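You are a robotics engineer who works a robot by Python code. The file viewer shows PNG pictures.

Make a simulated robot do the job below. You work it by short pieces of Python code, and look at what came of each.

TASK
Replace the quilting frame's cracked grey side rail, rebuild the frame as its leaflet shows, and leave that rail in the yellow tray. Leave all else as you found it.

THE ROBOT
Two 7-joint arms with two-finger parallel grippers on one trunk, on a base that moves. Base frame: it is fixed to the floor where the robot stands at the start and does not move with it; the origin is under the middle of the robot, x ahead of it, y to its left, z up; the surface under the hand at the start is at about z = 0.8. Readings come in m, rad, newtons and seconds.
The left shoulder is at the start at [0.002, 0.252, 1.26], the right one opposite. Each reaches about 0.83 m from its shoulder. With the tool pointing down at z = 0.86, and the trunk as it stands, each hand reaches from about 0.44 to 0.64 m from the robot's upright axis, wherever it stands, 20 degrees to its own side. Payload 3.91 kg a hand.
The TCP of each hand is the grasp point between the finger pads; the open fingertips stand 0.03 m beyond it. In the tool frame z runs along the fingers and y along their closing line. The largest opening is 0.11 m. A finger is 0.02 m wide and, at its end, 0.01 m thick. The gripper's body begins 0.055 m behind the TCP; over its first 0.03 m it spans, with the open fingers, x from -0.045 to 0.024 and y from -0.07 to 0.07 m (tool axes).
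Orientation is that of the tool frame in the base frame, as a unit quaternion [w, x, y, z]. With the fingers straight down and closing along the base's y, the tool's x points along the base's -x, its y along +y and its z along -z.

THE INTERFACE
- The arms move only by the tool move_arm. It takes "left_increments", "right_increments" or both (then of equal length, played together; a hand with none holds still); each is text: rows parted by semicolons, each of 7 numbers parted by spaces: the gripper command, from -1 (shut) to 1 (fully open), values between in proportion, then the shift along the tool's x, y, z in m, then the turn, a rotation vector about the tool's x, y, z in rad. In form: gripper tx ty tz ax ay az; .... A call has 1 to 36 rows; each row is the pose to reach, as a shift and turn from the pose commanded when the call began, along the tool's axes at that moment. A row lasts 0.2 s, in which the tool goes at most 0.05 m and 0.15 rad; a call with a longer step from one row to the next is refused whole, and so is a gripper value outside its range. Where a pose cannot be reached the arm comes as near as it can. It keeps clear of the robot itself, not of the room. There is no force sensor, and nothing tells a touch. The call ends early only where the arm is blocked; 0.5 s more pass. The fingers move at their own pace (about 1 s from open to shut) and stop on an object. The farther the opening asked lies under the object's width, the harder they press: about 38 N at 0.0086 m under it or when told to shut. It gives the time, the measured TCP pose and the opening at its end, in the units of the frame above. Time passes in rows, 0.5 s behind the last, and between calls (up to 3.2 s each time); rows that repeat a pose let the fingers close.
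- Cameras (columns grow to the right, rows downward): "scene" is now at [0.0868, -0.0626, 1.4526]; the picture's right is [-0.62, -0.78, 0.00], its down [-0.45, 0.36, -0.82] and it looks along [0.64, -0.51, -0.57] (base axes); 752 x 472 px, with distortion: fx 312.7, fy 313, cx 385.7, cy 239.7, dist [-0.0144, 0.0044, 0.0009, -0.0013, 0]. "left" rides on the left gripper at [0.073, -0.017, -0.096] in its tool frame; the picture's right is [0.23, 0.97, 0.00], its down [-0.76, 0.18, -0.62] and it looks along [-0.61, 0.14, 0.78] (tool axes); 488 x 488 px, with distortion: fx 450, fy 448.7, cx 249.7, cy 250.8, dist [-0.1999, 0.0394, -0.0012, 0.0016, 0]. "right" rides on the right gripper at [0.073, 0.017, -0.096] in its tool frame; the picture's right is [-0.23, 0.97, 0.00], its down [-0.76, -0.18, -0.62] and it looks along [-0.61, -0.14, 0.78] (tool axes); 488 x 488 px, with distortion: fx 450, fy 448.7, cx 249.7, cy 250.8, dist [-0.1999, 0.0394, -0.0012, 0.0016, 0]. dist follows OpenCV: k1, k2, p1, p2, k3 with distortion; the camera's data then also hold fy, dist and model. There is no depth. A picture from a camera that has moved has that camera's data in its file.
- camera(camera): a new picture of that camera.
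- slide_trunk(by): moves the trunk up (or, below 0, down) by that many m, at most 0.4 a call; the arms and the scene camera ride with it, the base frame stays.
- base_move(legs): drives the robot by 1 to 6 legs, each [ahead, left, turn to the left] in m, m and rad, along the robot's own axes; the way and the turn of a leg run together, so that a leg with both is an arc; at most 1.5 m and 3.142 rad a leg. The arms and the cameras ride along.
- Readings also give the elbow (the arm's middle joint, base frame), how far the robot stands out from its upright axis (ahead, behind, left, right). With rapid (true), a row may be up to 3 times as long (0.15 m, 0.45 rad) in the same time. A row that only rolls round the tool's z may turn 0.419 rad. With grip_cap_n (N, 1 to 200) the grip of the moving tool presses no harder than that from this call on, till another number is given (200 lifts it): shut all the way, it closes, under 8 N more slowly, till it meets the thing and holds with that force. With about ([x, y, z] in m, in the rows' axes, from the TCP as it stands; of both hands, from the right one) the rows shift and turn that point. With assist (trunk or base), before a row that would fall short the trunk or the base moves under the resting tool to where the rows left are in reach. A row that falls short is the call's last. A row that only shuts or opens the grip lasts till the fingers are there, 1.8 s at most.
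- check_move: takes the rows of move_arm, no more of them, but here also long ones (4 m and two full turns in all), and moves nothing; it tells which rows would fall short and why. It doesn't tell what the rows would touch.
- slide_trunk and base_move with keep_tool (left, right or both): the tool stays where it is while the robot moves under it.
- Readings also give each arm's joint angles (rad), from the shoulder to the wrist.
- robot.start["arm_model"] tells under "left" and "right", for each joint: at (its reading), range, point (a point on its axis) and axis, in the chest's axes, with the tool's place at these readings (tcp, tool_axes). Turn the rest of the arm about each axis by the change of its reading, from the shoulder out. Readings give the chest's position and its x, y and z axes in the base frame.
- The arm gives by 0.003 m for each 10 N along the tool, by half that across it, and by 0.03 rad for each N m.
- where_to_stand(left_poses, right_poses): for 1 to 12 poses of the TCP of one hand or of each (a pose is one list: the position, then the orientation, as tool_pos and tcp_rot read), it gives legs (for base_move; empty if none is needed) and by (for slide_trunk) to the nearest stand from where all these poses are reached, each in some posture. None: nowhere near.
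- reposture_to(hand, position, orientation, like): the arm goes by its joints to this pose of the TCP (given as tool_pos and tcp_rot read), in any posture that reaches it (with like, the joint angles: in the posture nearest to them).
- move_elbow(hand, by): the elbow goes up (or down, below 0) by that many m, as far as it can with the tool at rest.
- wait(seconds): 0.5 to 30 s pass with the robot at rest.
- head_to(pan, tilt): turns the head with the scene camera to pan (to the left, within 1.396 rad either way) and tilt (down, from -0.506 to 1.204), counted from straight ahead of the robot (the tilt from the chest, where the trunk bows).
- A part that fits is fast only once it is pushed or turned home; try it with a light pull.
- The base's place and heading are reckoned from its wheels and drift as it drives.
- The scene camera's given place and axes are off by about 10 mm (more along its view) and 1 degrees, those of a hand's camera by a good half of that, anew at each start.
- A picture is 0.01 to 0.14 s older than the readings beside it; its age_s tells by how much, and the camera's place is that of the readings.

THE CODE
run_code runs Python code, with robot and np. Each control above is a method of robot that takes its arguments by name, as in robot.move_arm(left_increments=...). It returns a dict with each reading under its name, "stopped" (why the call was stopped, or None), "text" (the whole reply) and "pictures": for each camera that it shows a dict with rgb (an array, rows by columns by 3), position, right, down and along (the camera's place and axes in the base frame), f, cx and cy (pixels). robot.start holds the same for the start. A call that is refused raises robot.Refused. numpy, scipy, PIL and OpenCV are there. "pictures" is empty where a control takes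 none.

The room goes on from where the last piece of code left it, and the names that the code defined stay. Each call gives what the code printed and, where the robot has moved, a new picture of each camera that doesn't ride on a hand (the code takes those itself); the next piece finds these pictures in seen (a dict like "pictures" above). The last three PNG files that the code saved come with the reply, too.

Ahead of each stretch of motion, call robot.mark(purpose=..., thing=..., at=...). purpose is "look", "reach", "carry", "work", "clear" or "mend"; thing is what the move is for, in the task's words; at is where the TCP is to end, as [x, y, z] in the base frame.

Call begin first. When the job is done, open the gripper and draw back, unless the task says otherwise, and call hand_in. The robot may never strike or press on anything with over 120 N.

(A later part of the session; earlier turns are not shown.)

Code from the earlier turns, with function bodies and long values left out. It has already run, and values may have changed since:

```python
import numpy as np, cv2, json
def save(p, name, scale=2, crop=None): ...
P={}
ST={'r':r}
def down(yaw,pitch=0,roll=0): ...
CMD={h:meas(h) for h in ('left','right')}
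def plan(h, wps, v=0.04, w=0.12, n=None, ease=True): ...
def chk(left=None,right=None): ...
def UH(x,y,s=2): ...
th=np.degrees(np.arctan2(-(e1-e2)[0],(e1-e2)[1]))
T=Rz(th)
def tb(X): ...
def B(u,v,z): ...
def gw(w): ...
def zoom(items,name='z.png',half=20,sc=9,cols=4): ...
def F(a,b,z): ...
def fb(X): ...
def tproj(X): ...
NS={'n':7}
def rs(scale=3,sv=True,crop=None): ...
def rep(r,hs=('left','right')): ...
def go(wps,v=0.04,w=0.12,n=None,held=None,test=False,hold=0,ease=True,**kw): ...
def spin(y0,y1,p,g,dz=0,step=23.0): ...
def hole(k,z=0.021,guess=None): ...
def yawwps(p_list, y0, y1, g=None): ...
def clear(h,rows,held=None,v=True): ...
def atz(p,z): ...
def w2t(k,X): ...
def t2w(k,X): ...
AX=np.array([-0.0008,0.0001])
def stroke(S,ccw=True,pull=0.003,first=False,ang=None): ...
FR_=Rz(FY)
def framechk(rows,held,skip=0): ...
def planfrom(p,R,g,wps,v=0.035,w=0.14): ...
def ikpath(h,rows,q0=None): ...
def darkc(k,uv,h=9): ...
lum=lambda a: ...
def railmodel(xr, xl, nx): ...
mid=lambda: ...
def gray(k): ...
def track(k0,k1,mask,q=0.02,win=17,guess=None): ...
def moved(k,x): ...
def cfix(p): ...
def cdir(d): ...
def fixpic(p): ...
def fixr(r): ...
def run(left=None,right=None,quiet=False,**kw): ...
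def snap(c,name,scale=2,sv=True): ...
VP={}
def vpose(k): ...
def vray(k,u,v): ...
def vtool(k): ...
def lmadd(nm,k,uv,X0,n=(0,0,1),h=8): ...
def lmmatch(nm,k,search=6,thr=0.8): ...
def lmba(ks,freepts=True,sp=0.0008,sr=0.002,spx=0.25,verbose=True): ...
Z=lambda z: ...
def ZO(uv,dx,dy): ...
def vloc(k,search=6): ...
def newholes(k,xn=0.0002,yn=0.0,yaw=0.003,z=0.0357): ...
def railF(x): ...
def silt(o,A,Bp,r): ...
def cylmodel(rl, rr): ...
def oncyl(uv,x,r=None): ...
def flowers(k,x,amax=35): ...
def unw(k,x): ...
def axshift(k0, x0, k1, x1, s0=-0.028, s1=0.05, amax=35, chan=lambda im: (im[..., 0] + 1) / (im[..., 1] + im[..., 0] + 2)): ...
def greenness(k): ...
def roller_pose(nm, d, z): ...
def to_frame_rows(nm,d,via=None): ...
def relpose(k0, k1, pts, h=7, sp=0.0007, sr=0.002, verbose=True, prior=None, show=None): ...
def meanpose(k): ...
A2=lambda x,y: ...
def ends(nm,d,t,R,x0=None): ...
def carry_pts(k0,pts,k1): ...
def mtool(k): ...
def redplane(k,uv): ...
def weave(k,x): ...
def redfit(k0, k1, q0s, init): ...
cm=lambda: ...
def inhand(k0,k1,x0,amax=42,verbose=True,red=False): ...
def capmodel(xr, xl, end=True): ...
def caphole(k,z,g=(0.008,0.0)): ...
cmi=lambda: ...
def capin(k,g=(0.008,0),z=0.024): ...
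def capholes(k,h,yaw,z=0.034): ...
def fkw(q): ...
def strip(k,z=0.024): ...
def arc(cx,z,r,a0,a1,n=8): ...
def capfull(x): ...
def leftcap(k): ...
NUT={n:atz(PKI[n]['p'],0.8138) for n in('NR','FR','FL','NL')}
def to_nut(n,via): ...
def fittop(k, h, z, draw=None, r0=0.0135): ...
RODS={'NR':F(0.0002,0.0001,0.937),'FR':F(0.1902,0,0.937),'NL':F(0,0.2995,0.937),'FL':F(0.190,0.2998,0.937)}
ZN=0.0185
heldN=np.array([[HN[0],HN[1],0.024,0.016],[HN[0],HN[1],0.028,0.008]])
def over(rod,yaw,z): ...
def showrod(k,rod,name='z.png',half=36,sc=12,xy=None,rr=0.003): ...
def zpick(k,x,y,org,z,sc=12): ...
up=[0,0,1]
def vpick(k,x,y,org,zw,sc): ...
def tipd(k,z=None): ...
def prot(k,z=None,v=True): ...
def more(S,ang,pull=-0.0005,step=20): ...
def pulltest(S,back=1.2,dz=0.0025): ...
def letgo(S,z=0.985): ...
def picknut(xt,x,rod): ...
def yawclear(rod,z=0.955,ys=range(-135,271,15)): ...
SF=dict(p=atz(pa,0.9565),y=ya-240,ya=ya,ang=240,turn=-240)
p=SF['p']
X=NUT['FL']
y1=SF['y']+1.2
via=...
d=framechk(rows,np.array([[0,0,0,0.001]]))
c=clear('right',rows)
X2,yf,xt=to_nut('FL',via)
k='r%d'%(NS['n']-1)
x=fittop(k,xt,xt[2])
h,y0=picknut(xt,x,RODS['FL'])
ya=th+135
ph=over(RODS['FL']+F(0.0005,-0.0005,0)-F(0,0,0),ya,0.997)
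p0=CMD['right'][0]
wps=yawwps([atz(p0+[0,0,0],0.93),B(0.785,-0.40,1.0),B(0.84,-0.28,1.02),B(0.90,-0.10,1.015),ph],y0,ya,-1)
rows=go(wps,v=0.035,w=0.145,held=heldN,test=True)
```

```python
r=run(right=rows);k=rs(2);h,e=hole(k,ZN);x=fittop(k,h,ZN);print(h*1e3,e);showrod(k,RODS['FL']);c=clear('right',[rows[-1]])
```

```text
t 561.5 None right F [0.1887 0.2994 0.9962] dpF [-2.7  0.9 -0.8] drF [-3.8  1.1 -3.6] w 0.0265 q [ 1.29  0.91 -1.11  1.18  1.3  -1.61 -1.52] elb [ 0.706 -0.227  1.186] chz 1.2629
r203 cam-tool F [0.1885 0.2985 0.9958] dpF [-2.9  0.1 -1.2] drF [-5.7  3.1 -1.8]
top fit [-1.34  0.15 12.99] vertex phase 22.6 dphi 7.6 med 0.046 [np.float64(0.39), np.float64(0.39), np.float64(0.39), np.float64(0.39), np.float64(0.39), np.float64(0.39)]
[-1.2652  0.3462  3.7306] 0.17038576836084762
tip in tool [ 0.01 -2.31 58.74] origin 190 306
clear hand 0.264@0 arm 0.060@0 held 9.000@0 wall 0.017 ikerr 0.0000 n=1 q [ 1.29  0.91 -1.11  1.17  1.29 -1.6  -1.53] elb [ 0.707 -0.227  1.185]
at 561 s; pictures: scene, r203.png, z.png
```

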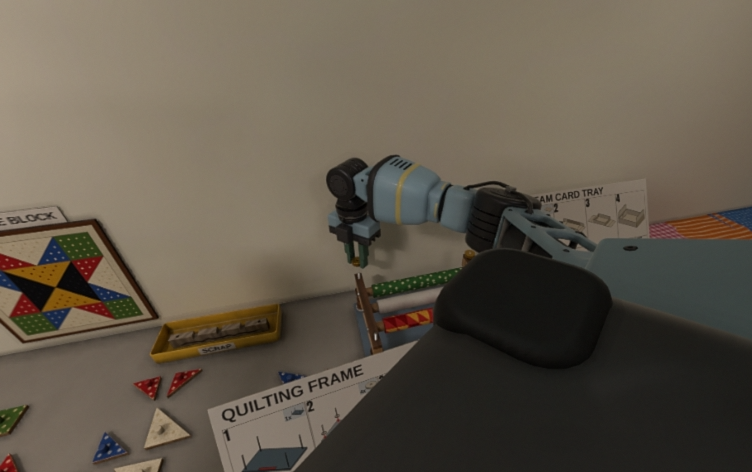

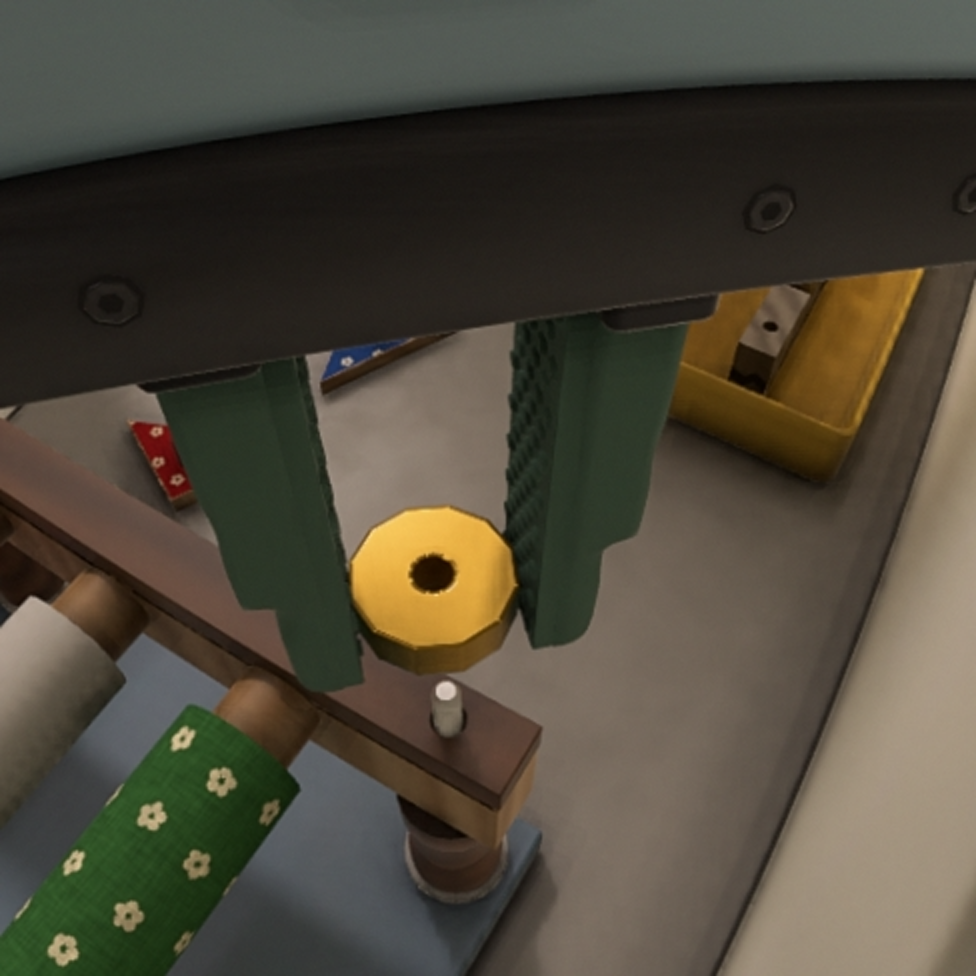

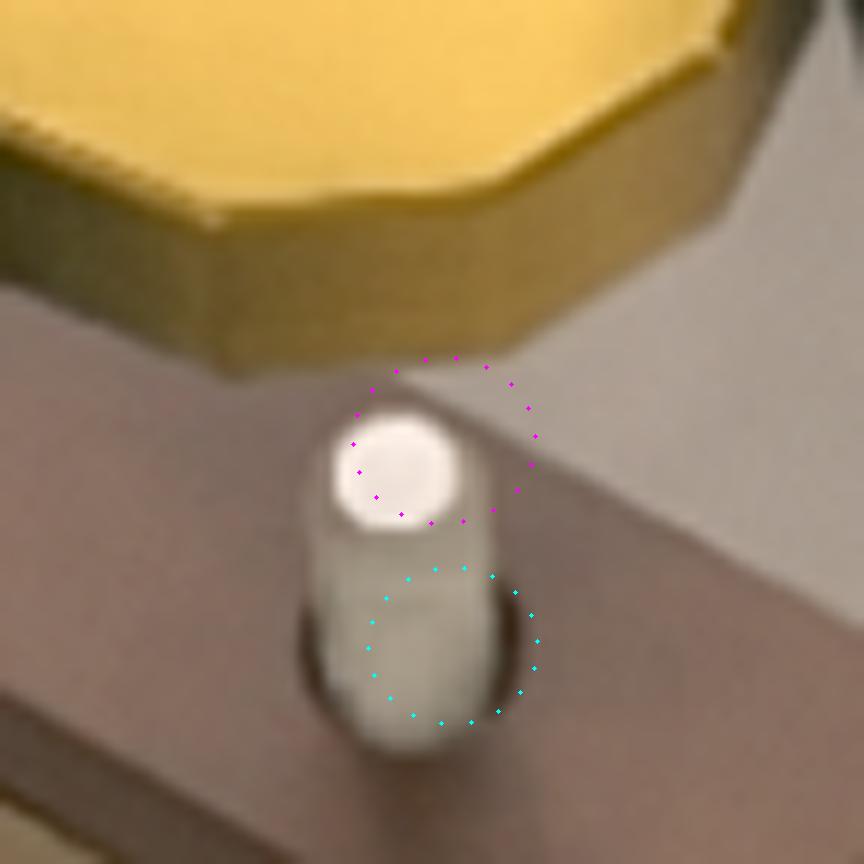

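```python
HN=np.array([-0.00125,0.0001]);tt=zpick(k,396,471,(190,306),0.060);print(tt*1e3,HN*1e3);kref=k
R=CMD['right'][1];p1=atz(CMD['right'][0]+R@np.array([tt[0]-HN[0],tt[1]-HN[1],0]),0.975);print(fb(p1))
r=go([(p1,R,-1)],v=0.012,held=heldN);k=rs(sv=False)
VP[kref]=meanpose(kref)
ptsL=[(UH(541,728),[0,0,0.92],up),(UH(499,797),[0,0,0.92],up),(UH(540,833),[0,0,0.81],up),(UH(221,781),[0,0,0.912],up),(UH(152,815),[0,0,0.912],up),(UH(197,863),[0,0,0.912],up),(UH(128,914),[0,0,0.912],up),(UH(182,738),[0,0,0.91],up),(UH(157,461),[0,0,0.808],up),(UH(131,423),[0,0,0.808],up),(UH(825,482),[0,0,0.80],up),(UH(765,855),[0,0,0.80],up),(UH(870,560),[0,0,0.80],up),(UH(200,560),[0,0,0.92],up),(UH(400,742),[0,0,0.92],up)]
t1,R1=relpose(kref,k,ptsL,prior=meanpose(k))
tipw=vpick(kref,396,471,(190,306),0.936,12);tt=R1.T@(tipw-t1);print('tip',fb(tipw)*1e3,'in tool now',tt*1e3)
showrod(k,RODS['FL'],xy=HN,half=40,sc=11)
```

```text
[ 0.1615 -0.6234 60.    ] [-1.25  0.1 ]
[0.1929 0.298  0.975 ]
clear hand 0.265@0 arm 0.053@2 held 0.321@0 wall 0.016 ikerr 0.0000 n=3 q [ 1.26  0.89 -1.12  1.14  1.29 -1.56 -1.54] elb [ 0.706 -0.224  1.177]
t 562.6 None right F [0.1916 0.2977 0.9741] dpF [-1.3 -0.3 -0.9] drF [-3.3  3.  -4.6] w 0.0265 q [ 1.26  0.89 -1.12  1.14  1.28 -1.56 -1.54] elb [ 0.708 -0.224  1.177] chz 1.2629
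r204 cam-tool F [0.1913 0.2983 0.9743] dpF [-1.6  0.3 -0.7] drF [-4.6  3.4 -3.1]
r204 n 14 / 15 tool F [190.95 298.2  973.83] rot [ -1.3   2.6 757.7] corr [-0.7  0.2 -0.4  1.5 -1.7 -0.1] sd [0.2 0.2 0.2 0.8 0.8 0.6] res [ 0.12  0.21  0.1   0.11  0.09  0.18  0.12  0.12  0.11 -1.    0.15  0.07  0.16  0.59  0.2 ] fit [1.7 1.9 0.9 1.6 2.8 1.7 0.1 3.1 1.  1.3 0.5 0.  3.1 1.5]
tip [189.0516 299.0047 936.    ] in tool now [-1.8945  0.7182 37.8275]
tip in tool [-1.25  0.1  37.33] origin 178 274
at 563 s; pictures: scene, z.png
```

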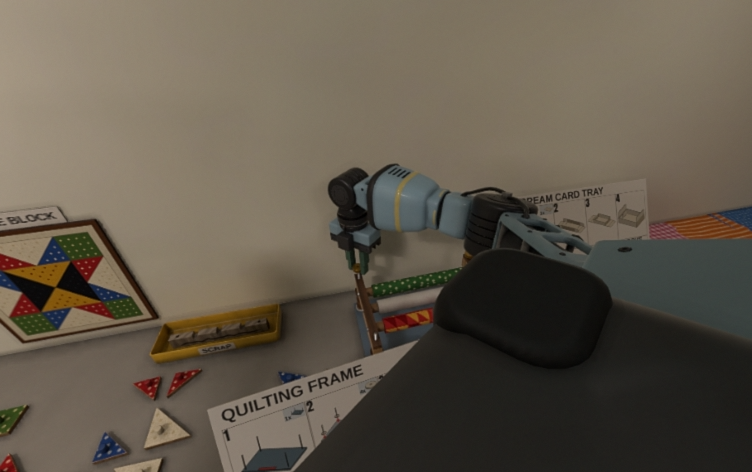

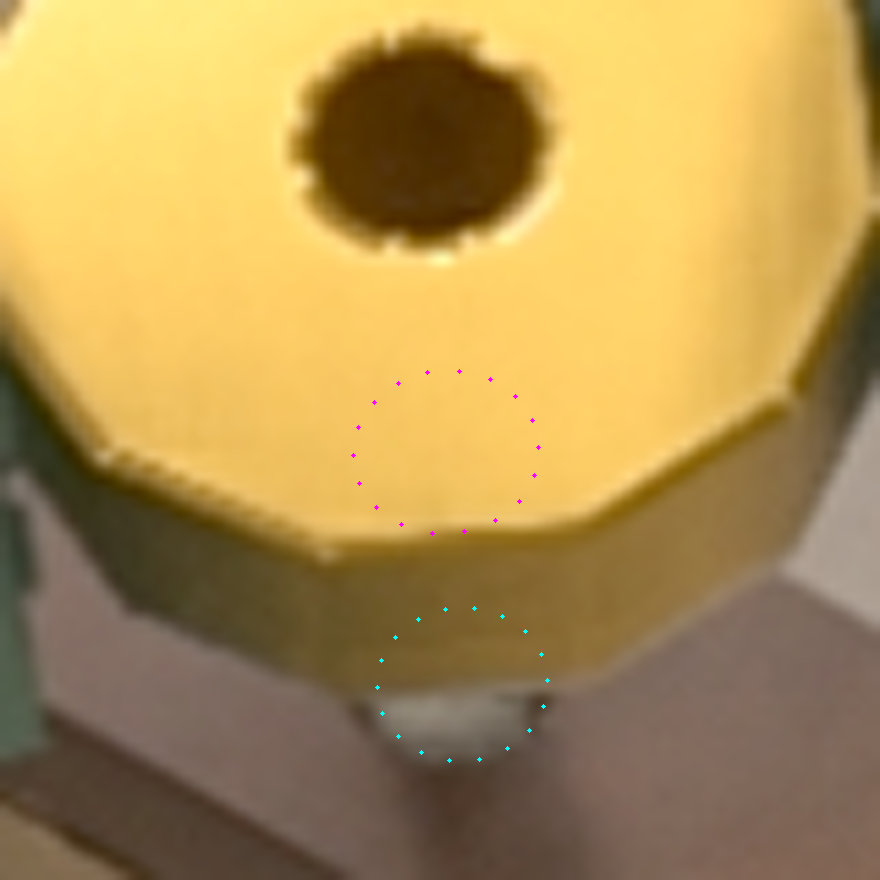

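```python
R=CMD['right'][1];p1=CMD['right'][0]+R@np.array([-0.00045,0.00055,0]);print(fb(p1))
r=run(right=[(atz(p1,z),R,-1) for z in (0.9735,0.971,0.968,0.964,0.959,0.9555)]);k=rs(sv=False);prot(k)
showrod(k,RODS['FL'],xy=HN,half=55,sc=8)
```

```text
[0.1922 0.2979 0.975 ]
t 564.2 None right F [0.1917 0.2974 0.9583] dpF [-0.5 -0.5  2.8] drF [-3.3  3.  -4.6] w 0.0265 q [ 1.26  0.9  -1.16  1.14  1.3  -1.52 -1.54] elb [ 0.704 -0.224  1.175] chz 1.261
r205 cam-tool F [0.1914 0.299  0.957 ] dpF [-0.8  1.1  1.5] drF [-2.   3.1 -2.7]
r205 poly [-1.34  0.17 13.01] ph 22.7 holefar [-1.75  0.33] tip [0.17 0.27] off poly 1.51 hole 1.92 0.026
tip in tool [-1.25  0.1  19.99] origin 161 233
at 564 s; pictures: scene, z.png
```

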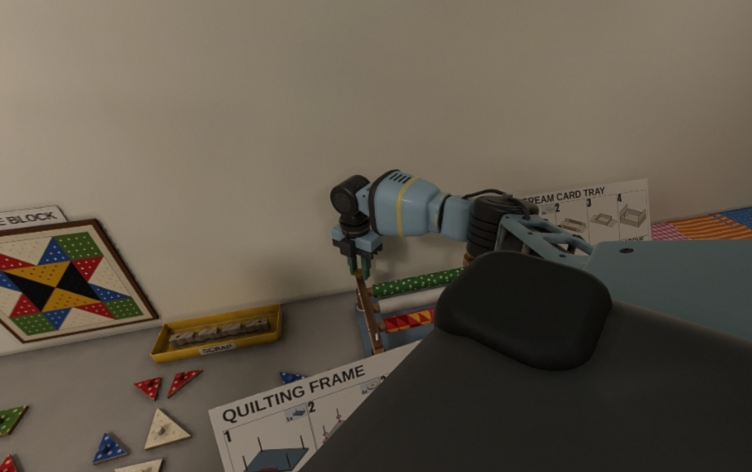

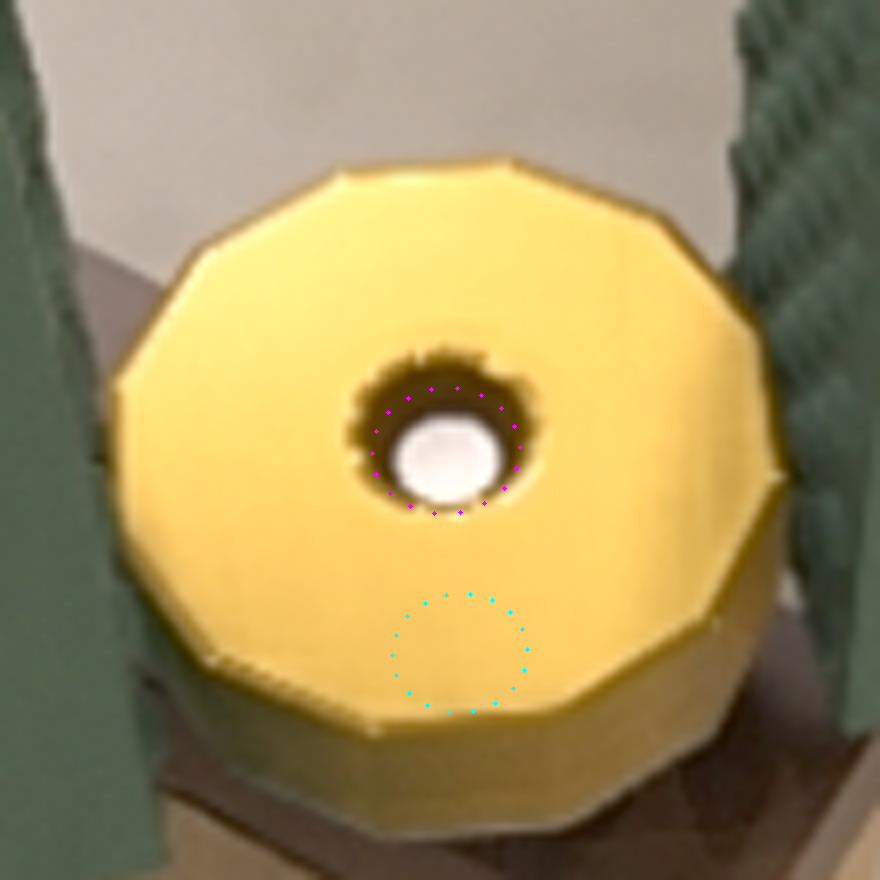

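```python
R=CMD['right'][1];pa=CMD['right'][0]+R@np.array([HN[0]-AX[0],HN[1]-AX[1],0])
robot.mark(purpose="work", thing="brass thumb nut", at=atz(pa,0.9535).tolist())
rows=[(pa,down(ya-6),-1)]+spin(ya-6,ya-240,pa,-1,dz=-0.0006,step=23.5)
c=clear('right',rows);assert c[:,:4].min()>0.004
r=run(right=rows);k=rs(sv=False);x,t_,hf=prot(k)
SL=dict(p=atz(pa,0.9563),y=ya-240,ya=ya,ang=240,turn=-240)
zoom([(k_,tproj([0,0,0.019])[0]) for k_ in ['r191','r192','r205',k]],'z.png',20,7,4)
```

```text
clear hand 0.219@5 arm 0.016@11 held 9.000@0 wall 0.021 ikerr 0.0000 n=12 q [ 1.09  0.82 -0.82  1.13  1.09 -1.64  2.59] elb [ 0.696 -0.213  1.138]
t 567.0 None right F [0.1912 0.3009 0.957 ] dpF [-0.6  2.7  2.1] drF [ 4.2 -4.3  5.3] w 0.0265 q [ 1.09  0.83 -0.81  1.15  1.09 -1.64  2.6 ] elb [ 0.695 -0.212  1.139] chz 1.2611
r206 cam-tool F [0.1913 0.3002 0.9567] dpF [-0.5  2.   1.8] drF [ 4.2 -4.8  3.5]
r206 poly [-1.28  0.06 12.94] ph 22.7 holefar [-1.32 -0.11] tip [-0.19  0.2 ] off poly 1.09 hole 1.13 0.03
at 567 s; pictures: scene, z.png
```

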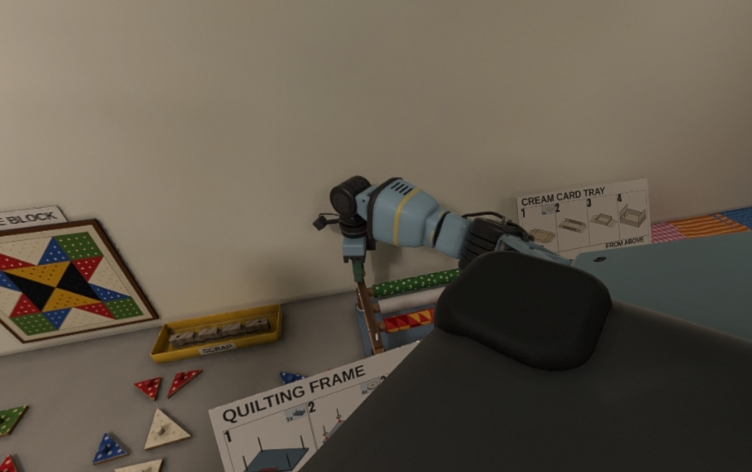

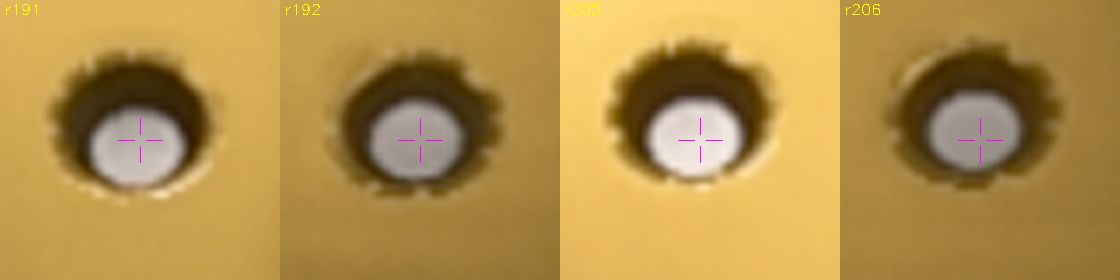

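```python
for i in list(range(46,55))+[203,204,205,206]:
    k_='r%d'%i
    if k_ in P: rd=P[k_]['rd'];print(k_,rd['t'],np.round(rd['right_joint angles'],2),tb(np.array(rd['right_elbow'])).round(3))
print(ST['r']['text'])
```

```text
r46 176.3 [-1.13  2.31  0.72  1.21  2.04 -1.11  2.45] [ 0.718 -0.205  1.318]
r47 177.9 [-1.18  2.4   0.58  1.15  2.17 -0.97  2.53] [ 0.724 -0.181  1.308]
r48 181.4 [-1.18  2.38  0.6   1.16  2.14 -0.98 -1.64] [ 0.728 -0.183  1.303]
r49 188.1 [-1.16  2.39  0.58  1.18  2.16 -0.97 -1.65] [ 0.726 -0.179  1.306]
r50 194.6 [-1.16  2.39  0.57  1.17  2.17 -0.97 -1.65] [ 0.725 -0.177  1.306]
r51 201.3 [-1.17  2.38  0.6   1.17  2.15 -0.98 -1.65] [ 0.725 -0.185  1.304]
r52 207.9 [-1.18  2.38  0.61  1.17  2.14 -0.98 -1.65] [ 0.724 -0.184  1.302]
r53 214.6 [-1.18  2.37  0.63  1.17  2.13 -1.   -1.64] [ 0.724 -0.183  1.304]
r54 215.9 [-1.12  2.36  0.62  1.2   2.12 -1.04 -1.62] [ 0.722 -0.192  1.32 ]
r203 561.5 [ 1.29  0.91 -1.11  1.18  1.3  -1.61 -1.52] [ 0.706 -0.227  1.186]
r204 562.6 [ 1.26  0.89 -1.12  1.14  1.28 -1.56 -1.54] [ 0.708 -0.224  1.177]
r205 564.2 [ 1.26  0.9  -1.16  1.14  1.3  -1.52 -1.54] [ 0.704 -0.224  1.175]
r206 567.0 [ 1.09  0.83 -0.81  1.15  1.09 -1.64  2.6 ] [ 0.695 -0.212  1.139]
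t: 567.0
left_tool_pos: [0.6167, 0.3257, 1.22]
left_tcp_rot: [-0.001, 0.042, 0.999, -0.001]
left_width: 0.1097
left_joint angles: [1.939, 0.646, -1.463, 1.583, -1.37, 1.82, -2.599]
left_elbow: [0.3579, 0.4763, 1.3305]
right_tool_pos: [0.8935, -0.2787, 0.957]
right_tcp_rot: [0.0, 0.868, 0.496, 0.003]
right_width: 0.0265
right_joint angles: [1.091, 0.826, -0.812, 1.147, 1.093, -1.642, 2.597]
right_elbow: [0.6081, -0.3994, 1.1385]
right joints allow a turn about the tool's z of: [0.349, -5.585]
trunk travel left (down, up): [-0.513, 0.002]
robot x, y, heading: [0.2452, -0.0211, 0.349]
stands out: [0.615, 0.28, 0.5, 0.558]
chest position: [0.2277, -0.0265, 1.2611]
chest axes: [[0.9323, 0.3379, -0.129], [-0.3408, 0.9401, -0.0006], [0.121, 0.0445, 0.9917]]
head pan, tilt: [-0.85, 0.618]
at 567 s; pictures: none, as the robot has not moved
```

```python
p=SL['p'];g=gw(0.036);one=spin(ya-240,ya,p,g,step=23.5)+spin(ya,ya-240,p,-1,step=23.5)
ik=ikpath('right',one*3)
print([round(float(x[1][3][2]),3) for x in ik][::3]);c=clear('right',one*3);print(c[::3,1].round(3))
r_=chk(right=one)
```

```text
[1.14, 1.151, 1.16, 1.167, 1.169, 1.162, 1.153, 1.142, 1.138, 1.149, 1.158, 1.166, 1.168, 1.16, 1.151, 1.14, 1.135, 1.147, 1.156, 1.164, 1.167, 1.158, 1.149, 1.137]
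clear hand 0.219@5 arm 0.009@71 held 9.000@0 wall 0.017 ikerr 0.0000 n=72 q [ 1.06  0.8  -0.74  1.13  1.04 -1.67  2.57] elb [ 0.693 -0.209  1.13 ]
[0.019 0.029 0.037 0.044 0.046 0.039 0.031 0.02  0.016 0.027 0.036 0.043 0.045 0.038 0.029 0.018 0.014 0.025 0.034 0.041 0.043 0.036 0.027 0.016]
right hand would fall short: row 9, 10, 11, 12, 13, 14, 15, 16 (row 9: joint 7 at its end (1 is at the shoulder); short by 0.001 m and 1.501 rad; another posture of the arm reaches the last pose; with assist the robot looks for a place from which the rows are in reach)
at 567 s; pictures: scene
```

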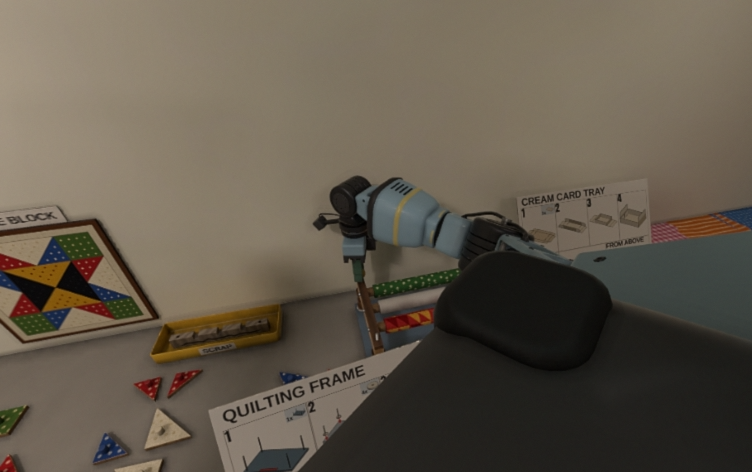

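```python
SL['p']=SL['p']+FR_@np.array([0,0.0005,0]);p=SL['p'];g=gw(0.036)
r=run(right=[(p,down(SL['y']),-1),(p,down(SL['y']),g)],quiet=True)
r=fixr(robot.move_elbow(hand='right',by=0.05));ST['r']=r;print(r['stopped']);rep(r,['right'])
k=rs(sv=False);x,t_,hf=prot(k);c=clear('right',one)
```

```text
None
t 569.3 None right F [0.1901 0.2986 0.9558] dpF [-1.8 -0.1 -0.5] drF [-4.3 -1.3  2.6] w 0.0355 q [ 1.33  0.91 -1.3   1.14  1.37 -1.46  2.66] elb [ 0.706 -0.223  1.184] chz 1.2615
r207 cam-tool F [0.1904 0.2984 0.9548] dpF [-1.4 -0.3 -1.5] drF [-3.1 -2.5  2.7]
r207 poly [-0.33 -1.47 13.34] ph 22.7 holefar [-0.54 -1.25] tip [ 0.55 -0.97] off poly 0.87 hole 1.09 0.028
clear hand 0.219@5 arm 0.059@23 held 9.000@0 wall 0.017 ikerr 0.0000 n=24 q [ 1.33  0.91 -1.29  1.13  1.37 -1.46  2.66] elb [ 0.708 -0.224  1.185]
at 569 s; pictures: scene
```

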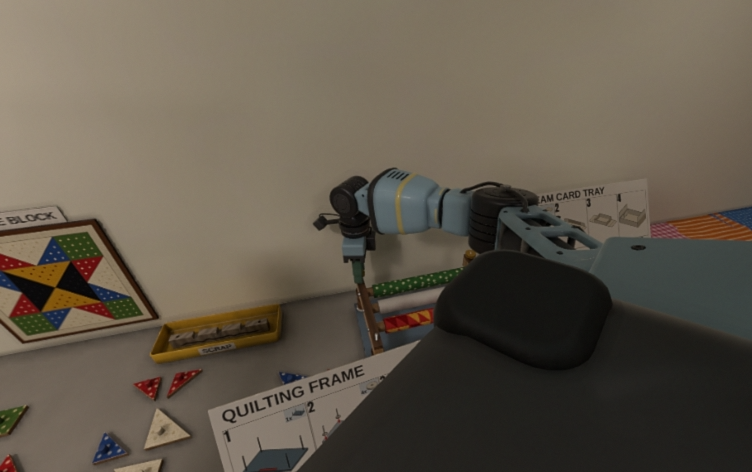

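```python
SL['p']=SL['p']+T@np.array([-0.0005,0.0004,0]);p=SL['p'];g=gw(0.036);y=SL['y']
rows=[(p,down(y+6),g)]+spin(y+6,ya,p,g,step=23.5)+[(p,down(ya),-1),(p+[0,0,-0.0004],down(ya-6),-1)]+spin(ya-6,ya-240,p+[0,0,-0.0004],-1,dz=-0.00067-0.0004,step=23.5)
r=run(right=rows);SL['p']=p+[0,0,-0.00067];SL['turn']-=240;k=rs(sv=False);prot(k);ks=[k]
for i in range(2):
    if r['stopped'] or r['right_elbow'][2]<1.15: break
    k,d,dr,r=stroke(SL,ccw=False,pull=-0.0006);prot(k);ks.append(k)
    if abs(dr)>0.015 or np.abs(d).max()>3.5: break
zoom([(k_,tproj([0,0,0.019])[0]) for k_ in ['r192','r193','r194','r195','r206']+ks],'z.png',20,7,4)
```

```text
t 575.3 None right F [0.1912 0.2985 0.9562] dpF [-0.2 -0.6  1.4] drF [-2.8  2.9  2.6] w 0.0251 q [ 1.31  0.91 -1.26  1.14  1.36 -1.48  2.66] elb [ 0.708 -0.222  1.181] chz 1.2617
r208 cam-tool F [0.1905 0.2998 0.9556] dpF [-0.9  0.7  0.8] drF [-2.7  0.5  2.3]
r208 poly [-1.1  -0.02 13.  ] ph 22.6 holefar [-1.22 -0.29] tip [-0.45  0.05] off poly 0.65 hole 0.77 0.029
r209 t 582.3 turns -2.00 off from no-load [-1.7  0.3  0.1] dyaw -1.3 w 0.0266 j7 2.665 elb [ 0.71  -0.228  1.18 ] None
r209 poly [-0.45 -0.06 13.08] ph 22.4 holefar [-0.62 -0.42] tip [-0.27  0.  ] off poly 0.18 hole 0.35 0.026
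r210 t 589.2 turns -2.67 off from no-load [-1.5 -0.3  0.1] dyaw 0.8 w 0.0266 j7 2.662 elb [ 0.709 -0.225  1.181] None
r210 poly [-0.42 -0.06 13.06] ph 22.7 holefar [-0.48 -0.16] tip [-0.65 -0.06] off poly -0.22 hole -0.16 0.032
at 589 s; pictures: scene, z.png
```

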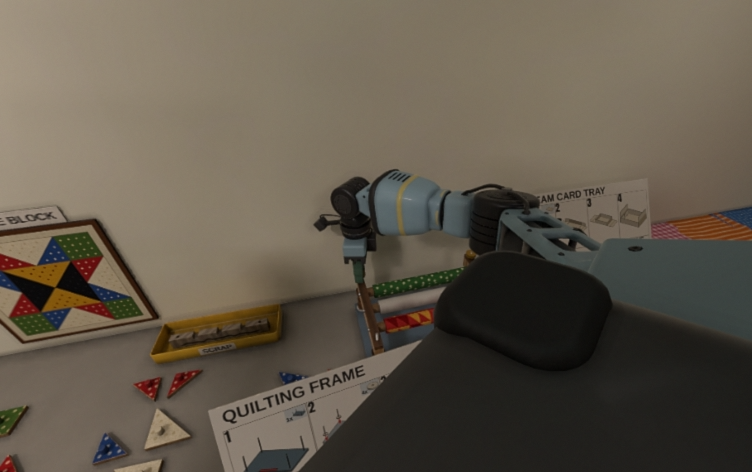

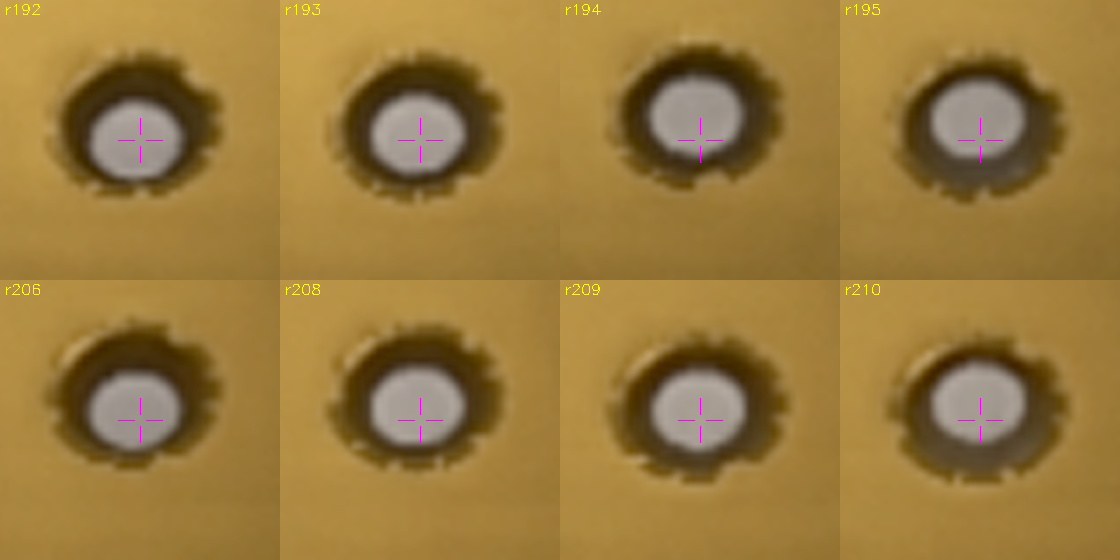

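```python
k,d,dr,r=stroke(SL,ccw=False,pull=-0.0005);prot(k)
if not r['stopped'] and dr<0.012:
    SL['ya']=SL['y']+165
    k,d,dr,r=stroke(SL,ccw=False,pull=-0.0005,ang=115);prot(k)
    for i in range(4):
        if r['stopped'] or dr>0.016: break
        k,d,dr,r=more(SL,13,step=14);prot(k)
showrod(k,RODS['FL'],xy=HN,half=55,sc=8)
```

```text
r211 t 596.0 turns -3.33 off from no-load [-0.9  0.5 -0.6] dyaw 0.0 w 0.0251 j7 2.662 elb [ 0.708 -0.224  1.181] None
r211 poly [-0.63 -0.05 13.06] ph 23.0 holefar [-0.87 -0.45] tip [-1.27 -0.15] off poly -0.63 hole -0.40 0.048
r212 t 600.8 turns -3.65 off from no-load [-1.5  0.7 -1.1] dyaw 1.6 w 0.0263 j7 1.791 elb [ 0.707 -0.227  1.185] None
r212 poly [-0.91 -0.07 13.78] ph 19.4 holefar [-1.04 -0.07] tip [-1.82 -0.24] off poly -0.90 hole -0.77 0.058
r213 t 601.5 turns -3.69 off [-1.7  1.2 -0.9] dyaw 15.8 w 0.0249 j7 2.009 None
r213 poly [-1.45 -0.04 13.74] ph 6.5 holefar [-1.64 -0.05] tip [-2.38 -0.14] off poly -0.93 hole -0.74 0.068
r214 t 602.3 turns -3.73 off [-1.   0.6 -0.8] dyaw 21.1 w 0.0253 j7 2.229 None
r214 poly [-1.15 -0.35 13.55] ph 4.3 holefar [-1.42 -0.14] tip [-2.18 -0.23] off poly -1.03 hole -0.76 0.042
tip in tool [-1.25  0.1  15.33] origin 160 226
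at 602 s; pictures: scene, z.png
```

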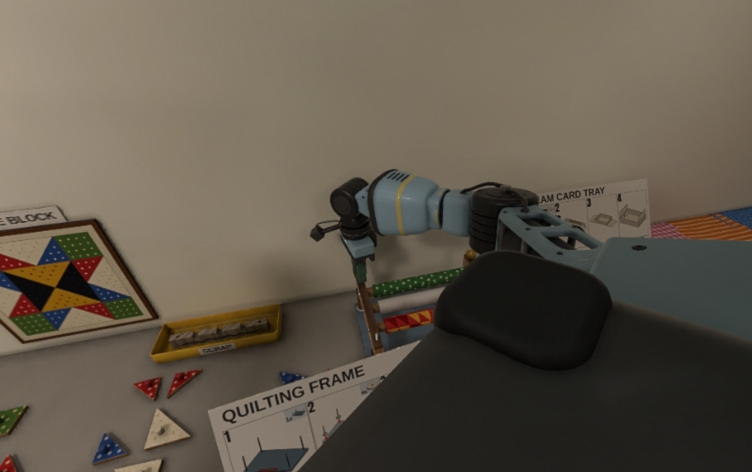

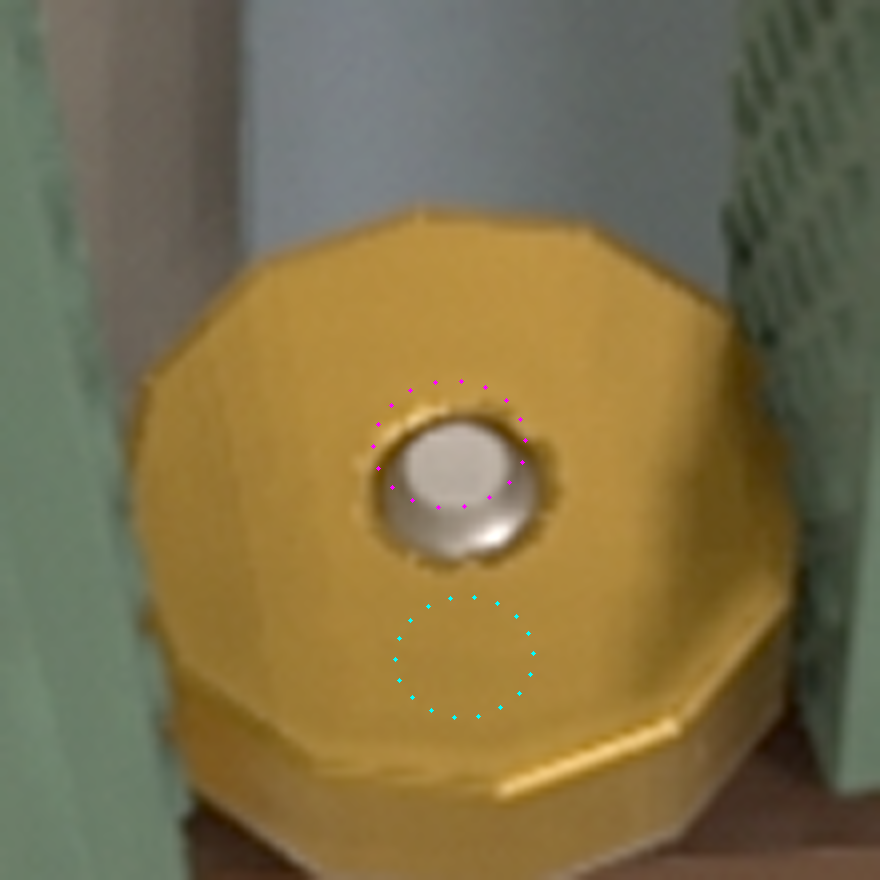

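```python
SL['p']=SL['p']+[0,0,-0.0006]
k=pulltest(SL);save(np.rot90(P[k]['rgb'],2),'a.png',2)
g_=w2t('r201',NUT['NL']);h_,e=hole('r201',g_[2],guess=tproj(g_)[0]);Xn=t2w('r201',[h_[0],h_[1],g_[2]]);print(tb(Xn));NUT['NL']=atz(Xn,0.8138)+T@np.array([0.0005,0,0])
X=NUT['NL'];p=SL['p'];y1=SL['y']+1.2;print(y1-th)
via=[(atz(p,0.98),None,gw(0.038)),(B(0.905,-0.07,1.005),down(y1+10),None),(B(0.84,-0.27,1.012),down(y1+45),None),(B(0.80,-0.40,0.995),down(th-6),None),(B(0.79,-0.452,0.955),down(th),None)]
rows=planfrom(p,CMD['right'][1],gw(0.038),via+[(atz(X,0.91),down(th),gw(0.038)),(atz(X,0.868),None,None)],0.035,0.14);d=framechk(rows,np.array([[0,0,0,0.001]]));c=clear('right',rows);print(c[:,0].round(3),c[:,1].round(3))
```

```text
r215 cam-tool F [0.1902 0.2994 0.9524] dpF [-1.2  0.3 -2.7] drF [-2.6 -0.2  1.5]
commanded +2.5 mm, rose -0.1 mm w 0.0253
r215 poly [-1.   -0.34 13.53] ph 3.5 holefar [-1.3  -0.09] tip [-2.01 -0.22] off poly -1.01 hole -0.71 0.05
[ 0.7985 -0.4623  0.8138]
-79.8
frame [0.002 0.021 0.035 0.037 0.038 0.039 0.04  0.041 0.042 0.039 0.034 0.03  0.03  0.037 0.059 0.063 0.049 0.048]
clear hand 0.033@17 arm 0.066@0 held 9.000@0 wall 0.022 ikerr 0.0000 n=18 q [ 1.23  1.73 -1.94  1.28  1.96 -0.82  0.01] elb [ 0.567 -0.437  1.26 ]
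[0.262 0.245 0.225 0.209 0.195 0.182 0.173 0.156 0.137 0.125 0.119 0.103 0.095 0.087 0.079 0.058 0.04  0.033] [0.066 0.077 0.091 0.105 0.122 0.133 0.141 0.15  0.159 0.168 0.158 0.148 0.142 0.129 0.121 0.099 0.082 0.075]
at 603 s; pictures: scene, a.png
```

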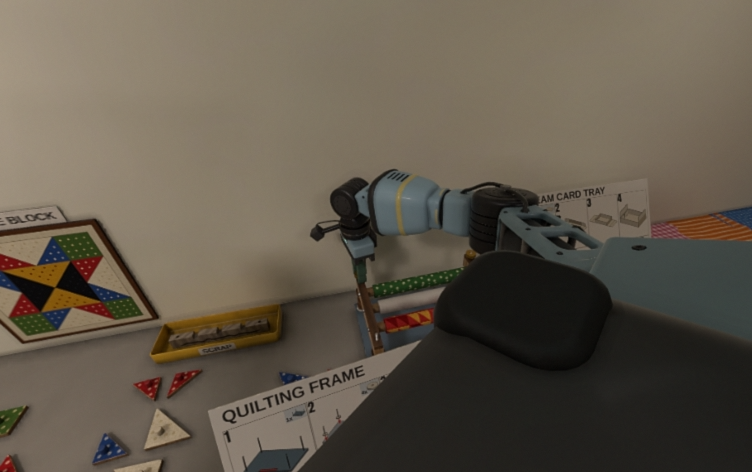

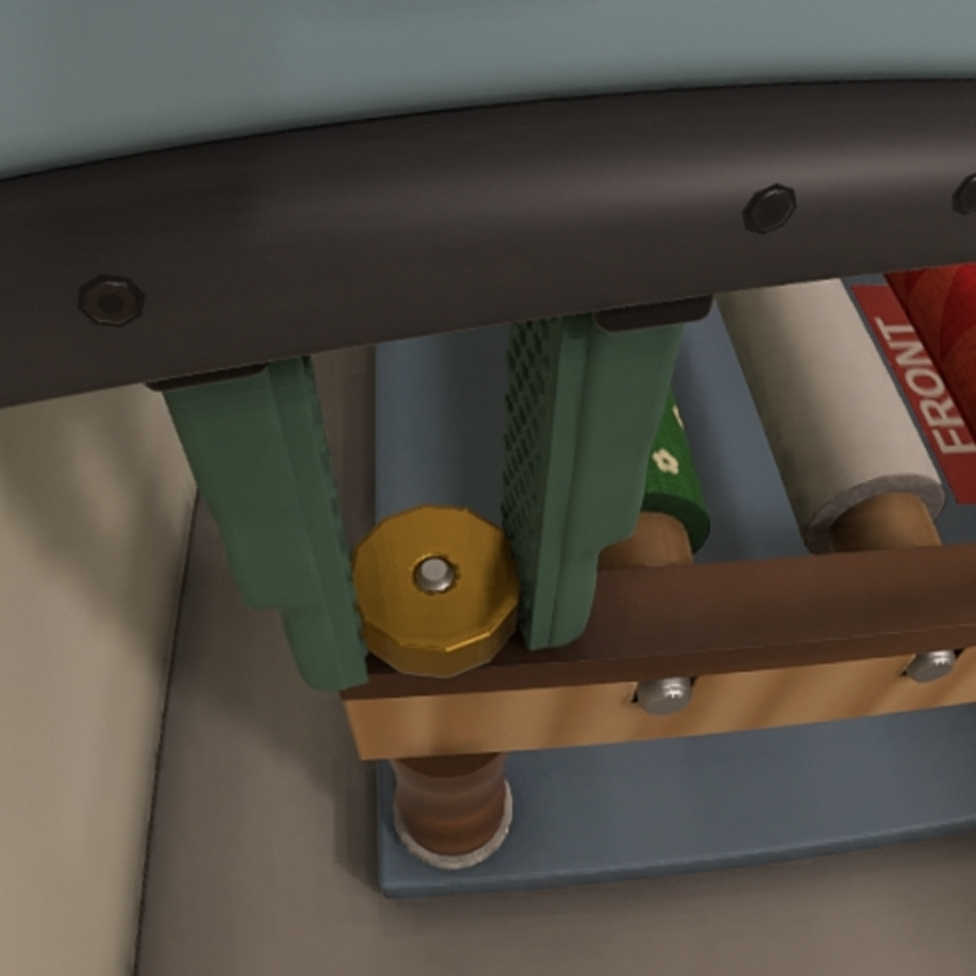

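```python
r=run(right=letgo(SL),quiet=True)
X2,yf,xt=to_nut('NL',via);k='r%d'%(NS['n']-1);x=fittop(k,xt,xt[2]);save(np.rot90(P[k]['rgb'],2),'a.png',2)
```

```text
clear hand 0.033@17 arm 0.066@0 held 9.000@0 wall 0.022 ikerr 0.0000 n=18 q [ 1.23  1.72 -1.93  1.28  1.96 -0.82  0.01] elb [ 0.567 -0.436  1.26 ]
t 607.5 None right F [ 0.0424 -0.1404  0.8671] dpF [-1.  -0.5 -0.9] drF [ 2.   0.2 -6.9] w 0.0384 q [ 1.17  1.72 -1.89  1.28  1.98 -0.81  0.  ] elb [ 0.567 -0.436  1.261] chz 1.2612
r216 cam-tool F [ 0.042  -0.1401  0.8677] dpF [-1.4 -0.2 -0.3] drF [ 4.   0.4 -3.9]
r216 sil [-0.9  0.2] hole [-0.4  0.2  3.3] z 0.0539 dphi -10.7 e 0.55 0.035 tb [ 0.7979 -0.4621  0.8138]
top fit [-0.32  0.18 13.6 ] vertex phase 7.6 dphi -7.4 med 0.027 [np.float64(0.12), np.float64(0.12), np.float64(0.12), np.float64(0.12), np.float64(0.12), np.float64(0.12)]
at 607 s; pictures: scene, a.png
```

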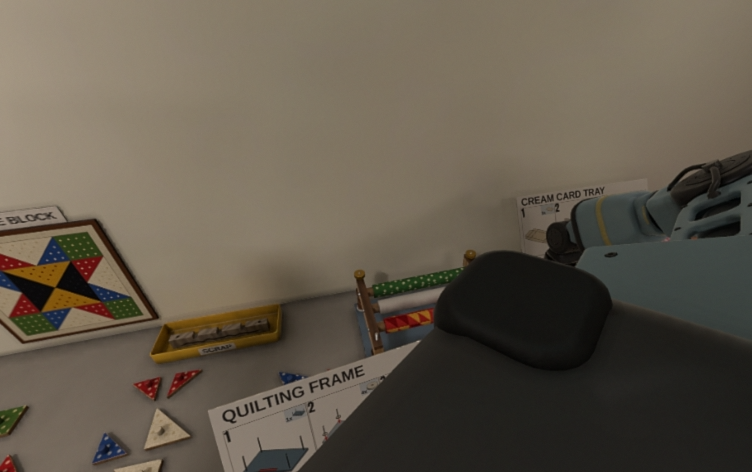

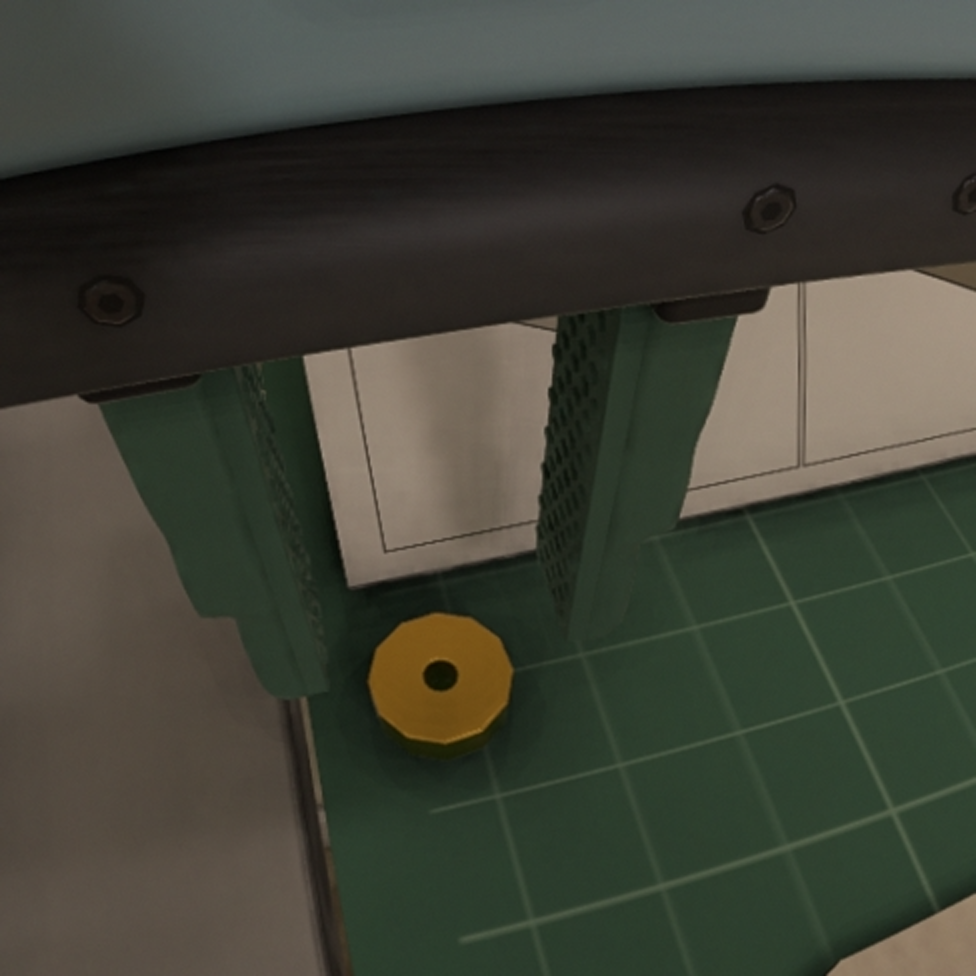

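```python
h,y0=picknut(xt,x,RODS['NL']);HN=h[:2].copy()
yawclear(RODS['NL'],ys=[-90,-75,-45,-20,-10,0,10,20,30,45,90,180,255,270])
ya=th+255
ph=over(RODS['NL']+F(0.001,-0.0003,0)-F(0,0,0),ya,0.997);p0=CMD['right'][0]
wps=yawwps([atz(p0+T@np.array([-0.015,0.003,0]),0.93),B(0.775,-0.41,1.0),B(0.785,-0.28,1.02),B(0.77,-0.10,1.015),ph],y0,ya,-1)
rows=plan('right',wps,0.035,0.146);c=clear('right',rows,heldN);framechk(rows,heldN);print(c[:,0].round(3),c[:,1].round(3));r_=chk(right=rows[:20])
```

```text
clear hand 0.018@3 arm 0.059@3 held 9.000@0 wall 0.169 ikerr 0.0000 n=4 q [ 1.14  1.63 -1.98  1.19  2.1  -0.72 -0.07] elb [ 0.588 -0.422  1.245]
t 610.3 None right F [ 0.0418 -0.1392  0.8598] dpF [-1.2  0.6 -1. ] drF [ 0.   0.  -4.9] w 0.0251 q [ 1.15  1.7  -1.9   1.26  2.01 -0.78 -0.01] elb [ 0.574 -0.431  1.259] chz 1.2612
r217 cam-tool F [ 0.0415 -0.1392  0.8603] dpF [-1.4  0.7 -0.5] drF [ 2.3  1.3 -1.9]
[-0.4627  0.0948  3.2906] 0.049684441123911745
top fit [-0.4   0.11 13.56] vertex phase 7.6 dphi -7.4 med 0.053 [np.float64(0.71), np.float64(0.71), np.float64(0.71), np.float64(0.71), np.float64(0.71), np.float64(0.71)]
-90 wall 0.215 leaf 0.075 | -75 wall 0.213 leaf 0.075 | -45 wall 0.219 leaf 0.075 | -20 wall 0.223 leaf 0.047 | -10 wall 0.223 leaf 0.039 | 0 wall 0.223 leaf 0.033 | 10 wall 0.223 leaf 0.029 | 20 wall 0.223 leaf 0.028 | 30 wall 0.223 leaf 0.030 | 45 wall 0.219 leaf 0.036 | 90 wall 0.215 leaf 0.075 | 180 wall 0.173 leaf 0.092 | 255 wall 0.213 leaf 0.075 | 270 wall 0.215 leaf 0.075 | 
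clear hand 0.036@0 arm 0.078@0 held 0.030@0 wall 0.141 ikerr 0.0024 n=32 q [ 1.73  1.23 -1.84  2.06  1.46 -1.36 -2.98] elb [ 0.682 -0.317  1.255]
frame [0.047 0.048 0.054 0.065 0.074 0.071 0.062 0.054 0.051 0.043 0.035 0.032 0.035 0.037 0.04  0.043 0.044 0.044 0.043 0.043 0.042 0.042 0.041 0.041
 0.04  0.04  0.039 0.035 0.031 0.027 0.023 0.021]
[0.036 0.046 0.056 0.067 0.075 0.083 0.091 0.1   0.11  0.118 0.124 0.134 0.147 0.142 0.133 0.125 0.118 0.111 0.105 0.1   0.098 0.098 0.1   0.1
 0.099 0.099 0.099 0.091 0.084 0.078 0.073 0.072] [0.078 0.089 0.101 0.112 0.122 0.13  0.139 0.149 0.159 0.165 0.17  0.176 0.171 0.163 0.157 0.151 0.145 0.138 0.132 0.126 0.121 0.117 0.114 0.11
 0.107 0.104 0.102 0.096 0.092 0.087 0.083 0.104]
every row is in reach
at 610 s; pictures: scene, r217.png
```

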